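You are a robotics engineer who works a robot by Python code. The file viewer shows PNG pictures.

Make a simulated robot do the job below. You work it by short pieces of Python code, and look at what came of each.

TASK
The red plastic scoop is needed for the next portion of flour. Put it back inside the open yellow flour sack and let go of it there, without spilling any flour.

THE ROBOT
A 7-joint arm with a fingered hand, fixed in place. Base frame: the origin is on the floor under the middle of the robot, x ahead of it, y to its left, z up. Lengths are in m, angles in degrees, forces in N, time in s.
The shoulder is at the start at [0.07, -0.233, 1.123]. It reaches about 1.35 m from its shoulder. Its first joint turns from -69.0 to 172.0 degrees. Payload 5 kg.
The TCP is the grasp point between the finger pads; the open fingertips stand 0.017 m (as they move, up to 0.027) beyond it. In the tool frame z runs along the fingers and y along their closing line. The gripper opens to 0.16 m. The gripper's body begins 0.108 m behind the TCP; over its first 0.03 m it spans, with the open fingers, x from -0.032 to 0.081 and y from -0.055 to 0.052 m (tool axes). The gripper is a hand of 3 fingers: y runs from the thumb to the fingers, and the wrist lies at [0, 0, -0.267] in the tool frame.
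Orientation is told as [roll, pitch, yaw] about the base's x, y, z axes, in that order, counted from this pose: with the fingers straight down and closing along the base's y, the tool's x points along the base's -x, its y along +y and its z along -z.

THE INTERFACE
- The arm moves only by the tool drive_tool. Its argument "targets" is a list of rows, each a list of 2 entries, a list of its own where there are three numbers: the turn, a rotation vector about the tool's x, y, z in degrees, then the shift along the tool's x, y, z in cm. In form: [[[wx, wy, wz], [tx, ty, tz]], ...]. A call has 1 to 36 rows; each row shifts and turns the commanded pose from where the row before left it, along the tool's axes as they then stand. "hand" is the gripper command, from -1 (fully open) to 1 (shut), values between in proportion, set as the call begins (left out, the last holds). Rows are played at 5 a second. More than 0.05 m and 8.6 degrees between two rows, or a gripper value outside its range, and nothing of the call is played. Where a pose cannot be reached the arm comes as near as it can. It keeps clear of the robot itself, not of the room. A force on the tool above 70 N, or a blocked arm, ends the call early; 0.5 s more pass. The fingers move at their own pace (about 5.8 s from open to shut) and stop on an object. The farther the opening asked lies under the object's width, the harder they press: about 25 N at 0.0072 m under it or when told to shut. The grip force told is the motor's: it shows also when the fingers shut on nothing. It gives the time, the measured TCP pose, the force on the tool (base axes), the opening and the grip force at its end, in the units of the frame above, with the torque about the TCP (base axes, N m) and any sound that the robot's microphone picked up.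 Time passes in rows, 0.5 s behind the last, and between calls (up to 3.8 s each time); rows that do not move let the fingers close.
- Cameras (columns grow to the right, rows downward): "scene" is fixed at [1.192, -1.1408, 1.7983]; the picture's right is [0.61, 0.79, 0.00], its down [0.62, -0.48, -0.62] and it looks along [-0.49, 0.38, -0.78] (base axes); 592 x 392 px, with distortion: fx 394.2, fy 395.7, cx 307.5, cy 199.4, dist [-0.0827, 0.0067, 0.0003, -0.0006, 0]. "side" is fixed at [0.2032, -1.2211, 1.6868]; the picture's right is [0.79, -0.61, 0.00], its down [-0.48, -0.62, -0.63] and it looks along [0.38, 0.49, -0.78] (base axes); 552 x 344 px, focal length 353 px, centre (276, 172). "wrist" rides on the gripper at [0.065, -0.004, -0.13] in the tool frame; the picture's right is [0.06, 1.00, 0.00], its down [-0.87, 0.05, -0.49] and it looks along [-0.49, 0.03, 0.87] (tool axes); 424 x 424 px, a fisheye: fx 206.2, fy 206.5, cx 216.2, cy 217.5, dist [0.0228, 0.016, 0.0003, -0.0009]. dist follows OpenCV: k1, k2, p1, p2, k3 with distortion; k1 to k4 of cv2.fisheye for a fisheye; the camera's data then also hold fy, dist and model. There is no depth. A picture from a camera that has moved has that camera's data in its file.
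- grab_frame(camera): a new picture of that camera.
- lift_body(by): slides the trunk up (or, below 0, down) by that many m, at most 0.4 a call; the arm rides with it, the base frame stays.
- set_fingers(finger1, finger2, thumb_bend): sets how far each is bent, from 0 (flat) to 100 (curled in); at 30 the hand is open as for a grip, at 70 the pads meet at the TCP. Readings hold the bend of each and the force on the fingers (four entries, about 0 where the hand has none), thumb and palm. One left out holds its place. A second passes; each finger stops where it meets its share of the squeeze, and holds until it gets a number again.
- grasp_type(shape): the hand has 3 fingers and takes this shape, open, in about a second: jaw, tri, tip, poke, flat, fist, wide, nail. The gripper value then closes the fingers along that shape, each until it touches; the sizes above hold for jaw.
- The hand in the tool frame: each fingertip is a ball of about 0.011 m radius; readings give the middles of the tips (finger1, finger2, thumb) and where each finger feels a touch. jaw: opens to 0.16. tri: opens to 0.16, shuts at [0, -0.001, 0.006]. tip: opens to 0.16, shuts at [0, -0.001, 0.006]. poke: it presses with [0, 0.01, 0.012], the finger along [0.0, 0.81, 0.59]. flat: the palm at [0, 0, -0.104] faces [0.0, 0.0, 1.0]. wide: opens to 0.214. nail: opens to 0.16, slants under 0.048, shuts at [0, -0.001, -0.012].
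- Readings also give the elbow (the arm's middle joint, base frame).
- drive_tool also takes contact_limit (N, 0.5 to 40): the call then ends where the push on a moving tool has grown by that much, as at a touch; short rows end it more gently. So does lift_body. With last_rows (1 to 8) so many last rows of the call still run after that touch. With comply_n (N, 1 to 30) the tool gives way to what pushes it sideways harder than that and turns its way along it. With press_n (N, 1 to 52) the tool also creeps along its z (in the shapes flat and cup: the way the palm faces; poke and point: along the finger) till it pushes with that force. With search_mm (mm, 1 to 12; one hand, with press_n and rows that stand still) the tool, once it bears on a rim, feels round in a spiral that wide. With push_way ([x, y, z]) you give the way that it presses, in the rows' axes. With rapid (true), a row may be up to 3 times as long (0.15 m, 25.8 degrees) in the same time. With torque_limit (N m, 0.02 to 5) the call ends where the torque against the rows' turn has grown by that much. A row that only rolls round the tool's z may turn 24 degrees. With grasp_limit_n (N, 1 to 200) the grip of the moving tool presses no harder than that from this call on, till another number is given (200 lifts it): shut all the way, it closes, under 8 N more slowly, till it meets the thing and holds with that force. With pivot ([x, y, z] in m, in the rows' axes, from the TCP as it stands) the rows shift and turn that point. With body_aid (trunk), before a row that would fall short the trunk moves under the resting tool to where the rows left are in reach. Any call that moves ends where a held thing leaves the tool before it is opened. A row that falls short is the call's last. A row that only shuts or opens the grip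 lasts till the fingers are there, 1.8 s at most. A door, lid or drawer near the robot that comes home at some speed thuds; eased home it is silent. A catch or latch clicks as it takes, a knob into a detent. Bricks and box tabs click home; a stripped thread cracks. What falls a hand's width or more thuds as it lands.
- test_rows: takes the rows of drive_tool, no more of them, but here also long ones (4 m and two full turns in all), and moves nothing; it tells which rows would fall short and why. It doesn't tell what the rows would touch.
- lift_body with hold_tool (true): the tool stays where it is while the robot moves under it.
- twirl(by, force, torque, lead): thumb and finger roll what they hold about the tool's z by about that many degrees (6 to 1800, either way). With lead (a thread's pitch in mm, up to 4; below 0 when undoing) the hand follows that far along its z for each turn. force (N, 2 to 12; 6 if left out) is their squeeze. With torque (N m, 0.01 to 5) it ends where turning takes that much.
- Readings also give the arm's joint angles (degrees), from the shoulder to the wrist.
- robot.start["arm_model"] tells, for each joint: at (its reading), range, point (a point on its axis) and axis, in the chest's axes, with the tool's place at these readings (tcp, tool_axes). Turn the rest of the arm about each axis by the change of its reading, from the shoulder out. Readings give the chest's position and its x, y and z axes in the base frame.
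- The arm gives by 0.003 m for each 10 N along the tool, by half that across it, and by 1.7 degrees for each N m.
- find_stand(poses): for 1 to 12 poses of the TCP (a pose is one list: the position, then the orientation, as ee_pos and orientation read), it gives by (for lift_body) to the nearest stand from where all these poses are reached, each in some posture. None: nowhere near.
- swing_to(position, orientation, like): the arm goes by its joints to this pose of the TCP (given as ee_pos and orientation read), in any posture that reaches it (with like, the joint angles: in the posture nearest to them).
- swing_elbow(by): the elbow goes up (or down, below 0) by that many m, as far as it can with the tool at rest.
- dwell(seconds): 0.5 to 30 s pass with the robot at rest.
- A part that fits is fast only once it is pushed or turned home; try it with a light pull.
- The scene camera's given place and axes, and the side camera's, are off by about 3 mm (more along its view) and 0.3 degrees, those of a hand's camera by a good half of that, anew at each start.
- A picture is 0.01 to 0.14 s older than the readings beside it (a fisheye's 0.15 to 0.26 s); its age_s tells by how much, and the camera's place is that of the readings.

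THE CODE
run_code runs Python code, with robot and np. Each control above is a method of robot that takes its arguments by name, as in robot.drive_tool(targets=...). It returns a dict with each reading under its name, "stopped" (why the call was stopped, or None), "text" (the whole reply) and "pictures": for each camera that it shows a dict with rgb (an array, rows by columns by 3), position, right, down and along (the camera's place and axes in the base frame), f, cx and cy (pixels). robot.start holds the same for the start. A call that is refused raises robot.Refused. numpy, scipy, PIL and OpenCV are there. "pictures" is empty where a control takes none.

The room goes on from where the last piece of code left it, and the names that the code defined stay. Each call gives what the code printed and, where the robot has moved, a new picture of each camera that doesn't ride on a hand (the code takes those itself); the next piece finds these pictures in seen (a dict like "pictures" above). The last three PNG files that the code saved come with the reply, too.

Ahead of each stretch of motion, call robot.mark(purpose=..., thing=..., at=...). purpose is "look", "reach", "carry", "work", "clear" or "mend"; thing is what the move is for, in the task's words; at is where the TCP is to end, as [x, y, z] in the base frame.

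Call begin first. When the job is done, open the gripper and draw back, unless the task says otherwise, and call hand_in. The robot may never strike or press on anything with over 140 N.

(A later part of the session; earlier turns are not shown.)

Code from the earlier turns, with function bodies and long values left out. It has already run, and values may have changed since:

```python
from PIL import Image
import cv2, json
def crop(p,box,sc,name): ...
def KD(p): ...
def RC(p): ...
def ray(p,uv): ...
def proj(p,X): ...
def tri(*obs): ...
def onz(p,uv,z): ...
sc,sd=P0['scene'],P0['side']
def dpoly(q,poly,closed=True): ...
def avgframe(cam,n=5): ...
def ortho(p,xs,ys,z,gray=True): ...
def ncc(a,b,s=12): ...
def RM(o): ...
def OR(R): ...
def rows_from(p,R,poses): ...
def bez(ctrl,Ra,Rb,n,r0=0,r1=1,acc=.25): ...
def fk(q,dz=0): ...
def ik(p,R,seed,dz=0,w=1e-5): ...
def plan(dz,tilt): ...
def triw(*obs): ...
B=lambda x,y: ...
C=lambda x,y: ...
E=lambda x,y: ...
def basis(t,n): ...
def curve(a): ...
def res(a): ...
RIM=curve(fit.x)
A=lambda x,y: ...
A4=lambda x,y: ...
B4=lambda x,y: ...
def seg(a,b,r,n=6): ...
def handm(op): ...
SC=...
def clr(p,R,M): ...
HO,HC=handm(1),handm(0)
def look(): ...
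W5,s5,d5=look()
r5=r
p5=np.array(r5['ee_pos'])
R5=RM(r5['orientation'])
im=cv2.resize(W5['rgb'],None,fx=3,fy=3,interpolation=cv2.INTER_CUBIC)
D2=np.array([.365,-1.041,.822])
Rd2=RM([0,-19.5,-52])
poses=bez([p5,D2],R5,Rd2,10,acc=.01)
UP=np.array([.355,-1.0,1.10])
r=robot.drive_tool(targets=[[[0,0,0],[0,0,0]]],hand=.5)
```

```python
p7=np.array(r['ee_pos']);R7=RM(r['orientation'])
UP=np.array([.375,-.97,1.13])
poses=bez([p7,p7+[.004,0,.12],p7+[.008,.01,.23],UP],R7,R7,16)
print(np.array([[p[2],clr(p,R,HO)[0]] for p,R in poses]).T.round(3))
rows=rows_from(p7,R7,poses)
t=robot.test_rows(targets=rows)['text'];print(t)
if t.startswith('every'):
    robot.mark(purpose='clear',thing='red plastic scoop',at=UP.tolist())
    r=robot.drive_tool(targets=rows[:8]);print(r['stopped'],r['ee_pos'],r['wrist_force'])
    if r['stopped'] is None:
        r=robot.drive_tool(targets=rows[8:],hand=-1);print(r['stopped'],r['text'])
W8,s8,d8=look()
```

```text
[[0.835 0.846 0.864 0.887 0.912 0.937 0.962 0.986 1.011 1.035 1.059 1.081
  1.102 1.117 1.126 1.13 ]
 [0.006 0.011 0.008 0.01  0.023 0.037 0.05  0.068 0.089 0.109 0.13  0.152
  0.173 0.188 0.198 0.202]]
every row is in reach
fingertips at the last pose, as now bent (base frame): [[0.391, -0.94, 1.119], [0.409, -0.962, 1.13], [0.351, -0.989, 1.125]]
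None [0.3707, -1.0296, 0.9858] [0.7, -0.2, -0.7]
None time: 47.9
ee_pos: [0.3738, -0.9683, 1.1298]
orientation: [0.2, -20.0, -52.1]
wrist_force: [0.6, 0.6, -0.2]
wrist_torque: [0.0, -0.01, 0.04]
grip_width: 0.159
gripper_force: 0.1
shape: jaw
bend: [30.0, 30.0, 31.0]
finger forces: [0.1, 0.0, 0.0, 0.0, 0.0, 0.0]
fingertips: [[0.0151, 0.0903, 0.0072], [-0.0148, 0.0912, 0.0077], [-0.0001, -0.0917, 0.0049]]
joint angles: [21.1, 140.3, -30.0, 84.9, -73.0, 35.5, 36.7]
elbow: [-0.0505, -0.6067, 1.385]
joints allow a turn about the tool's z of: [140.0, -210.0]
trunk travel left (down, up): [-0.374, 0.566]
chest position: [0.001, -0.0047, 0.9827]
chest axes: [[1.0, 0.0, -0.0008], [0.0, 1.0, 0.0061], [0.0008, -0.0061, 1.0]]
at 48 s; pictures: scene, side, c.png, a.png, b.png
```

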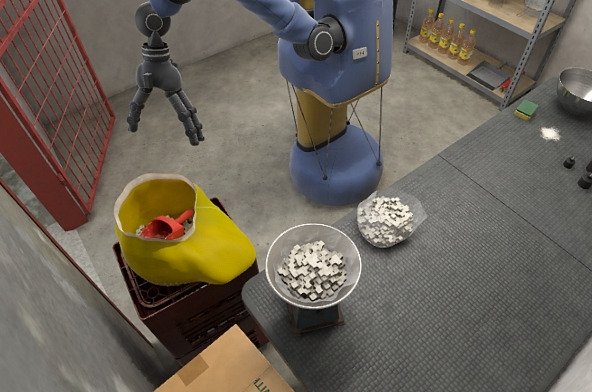

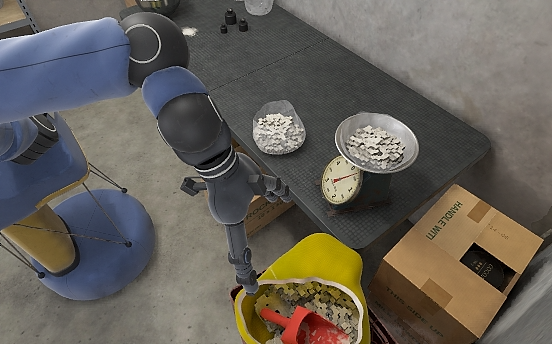

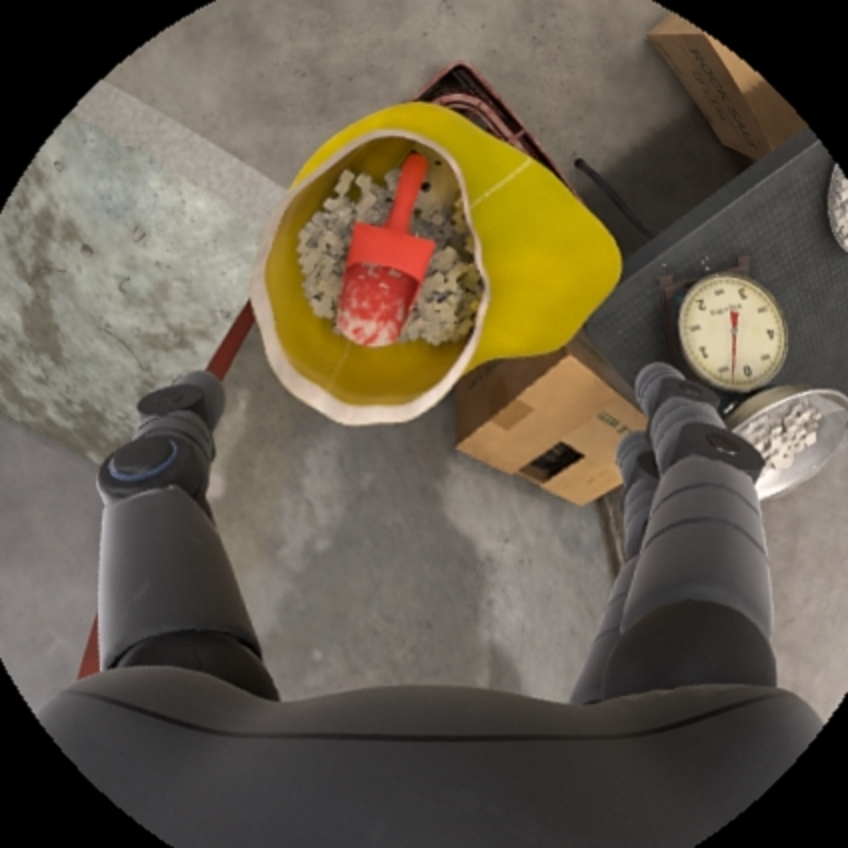

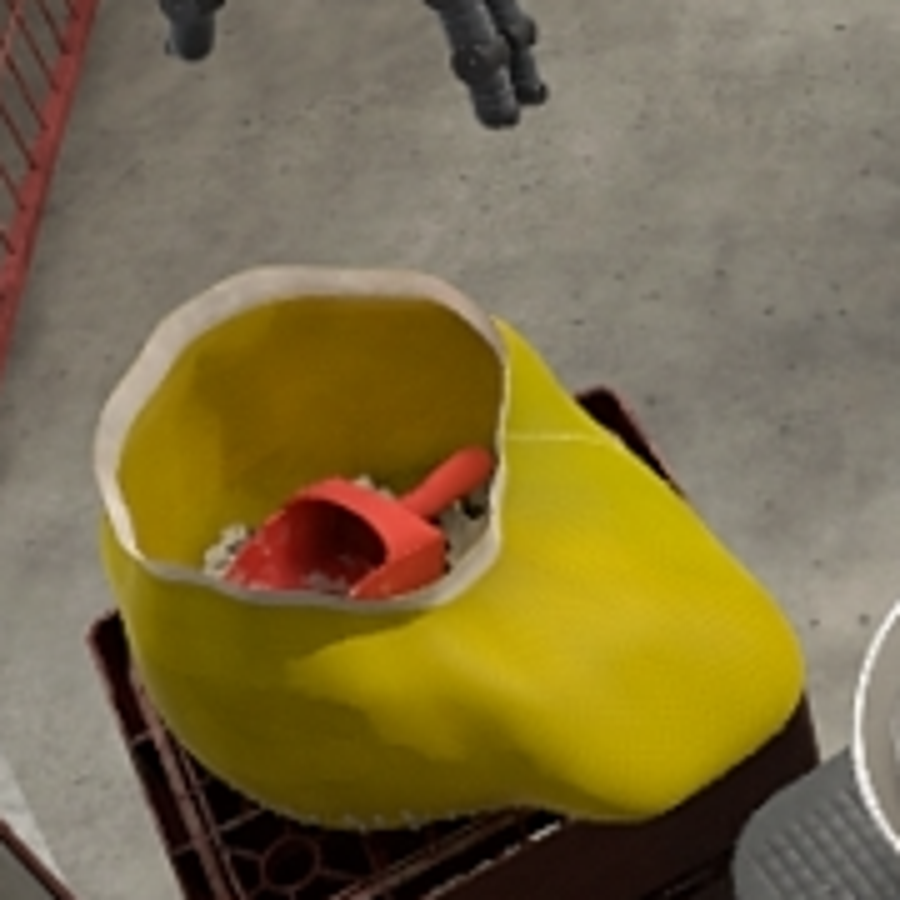

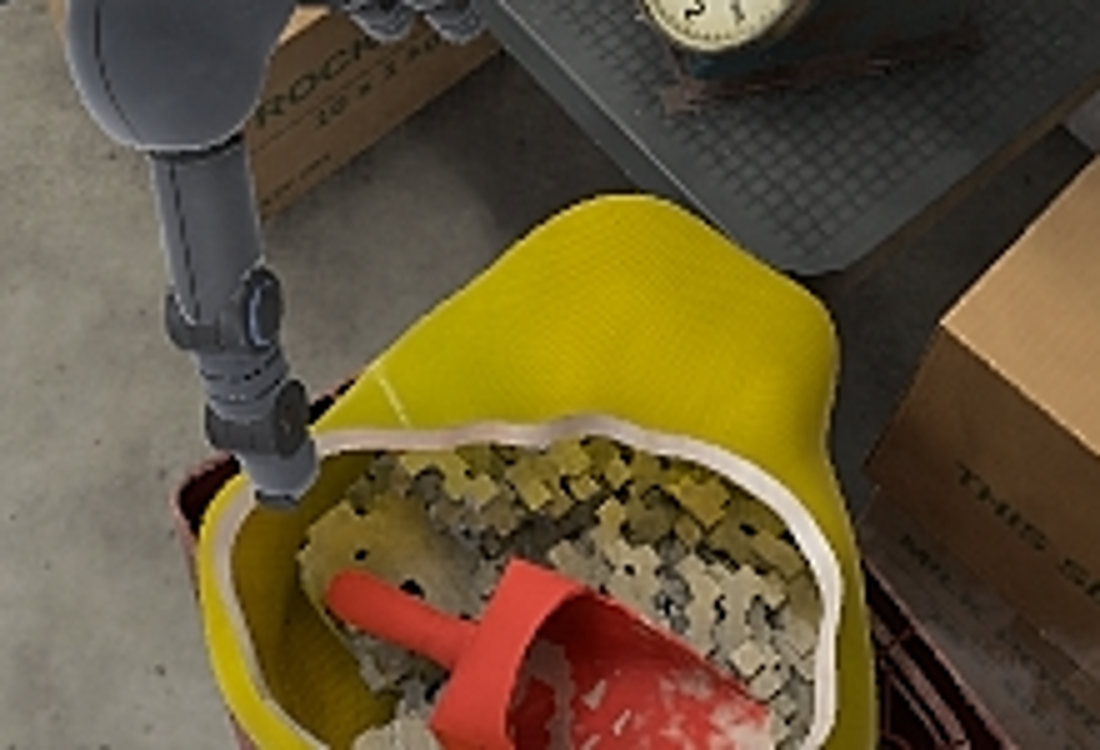

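```python
for a,b,n in ((sc,s8,'a.png'),(sd,d8,'b.png')):
    x=a['rgb'].astype(float);y=b['rgb'].astype(float);y*=np.median(x/(y+1e-3))
    crop(np.clip(np.abs(x-y)*3,0,255).astype(np.uint8),(0,0,x.shape[1],x.shape[0]),2,n)
```

```text
at 48 s; pictures: a.png, b.png
```

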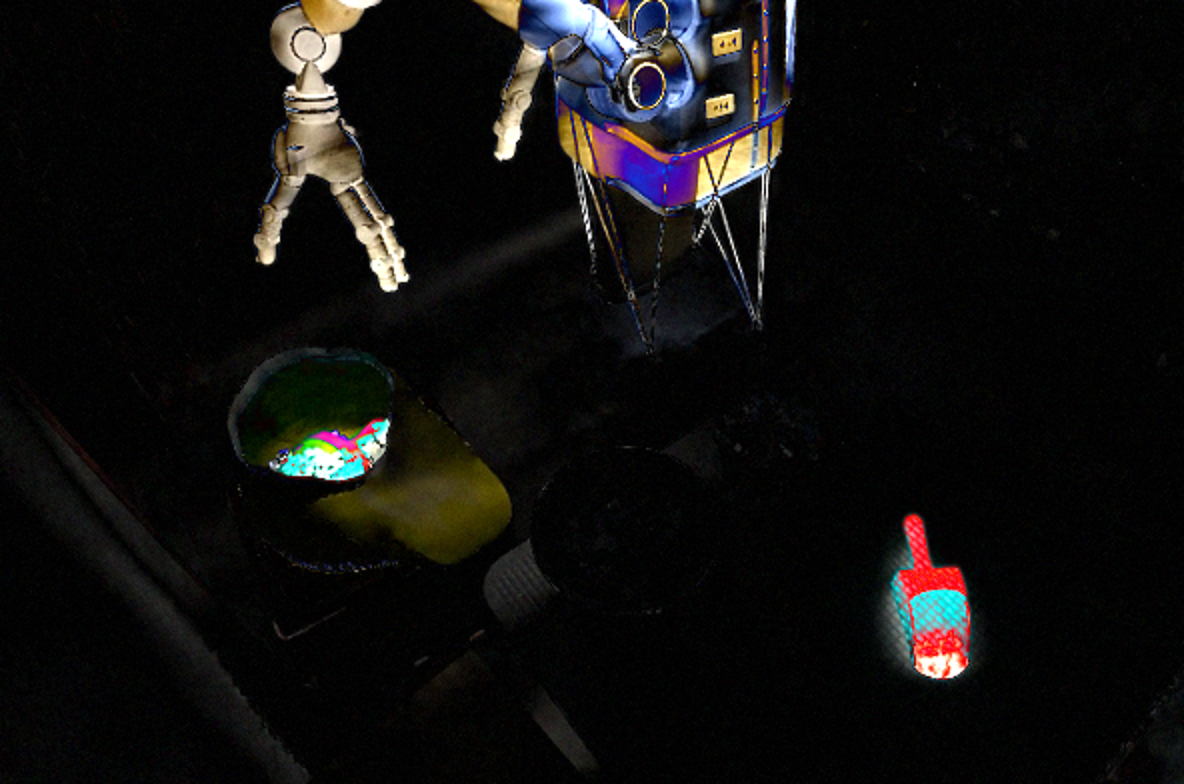

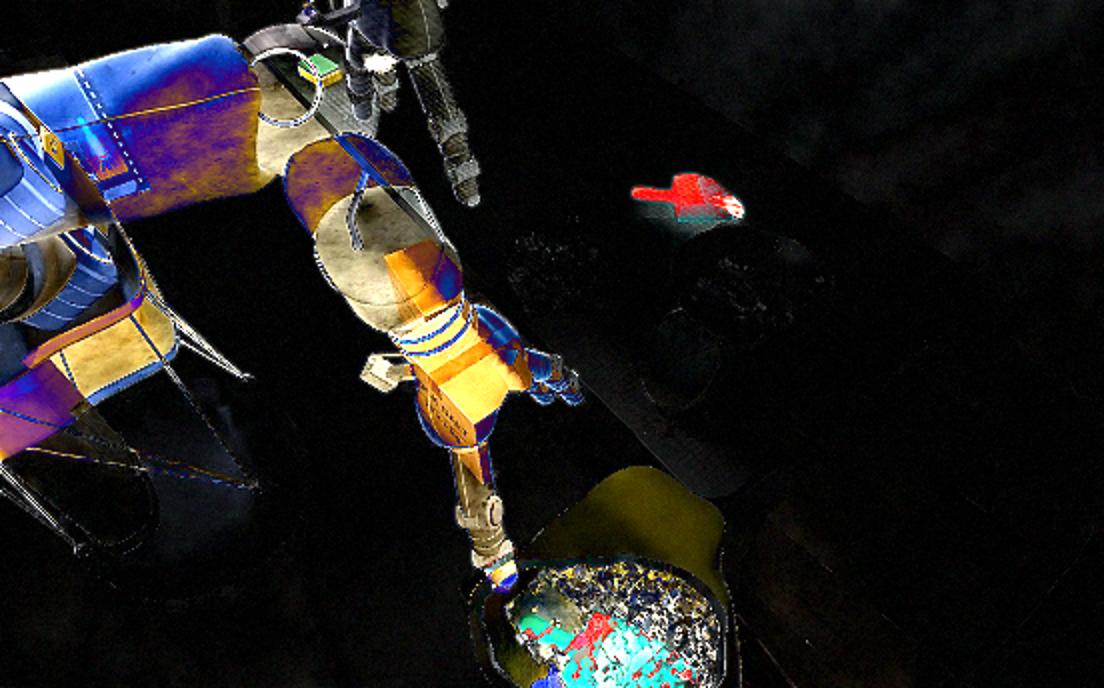

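Request:
hand_in()

```text
Handed in.
```

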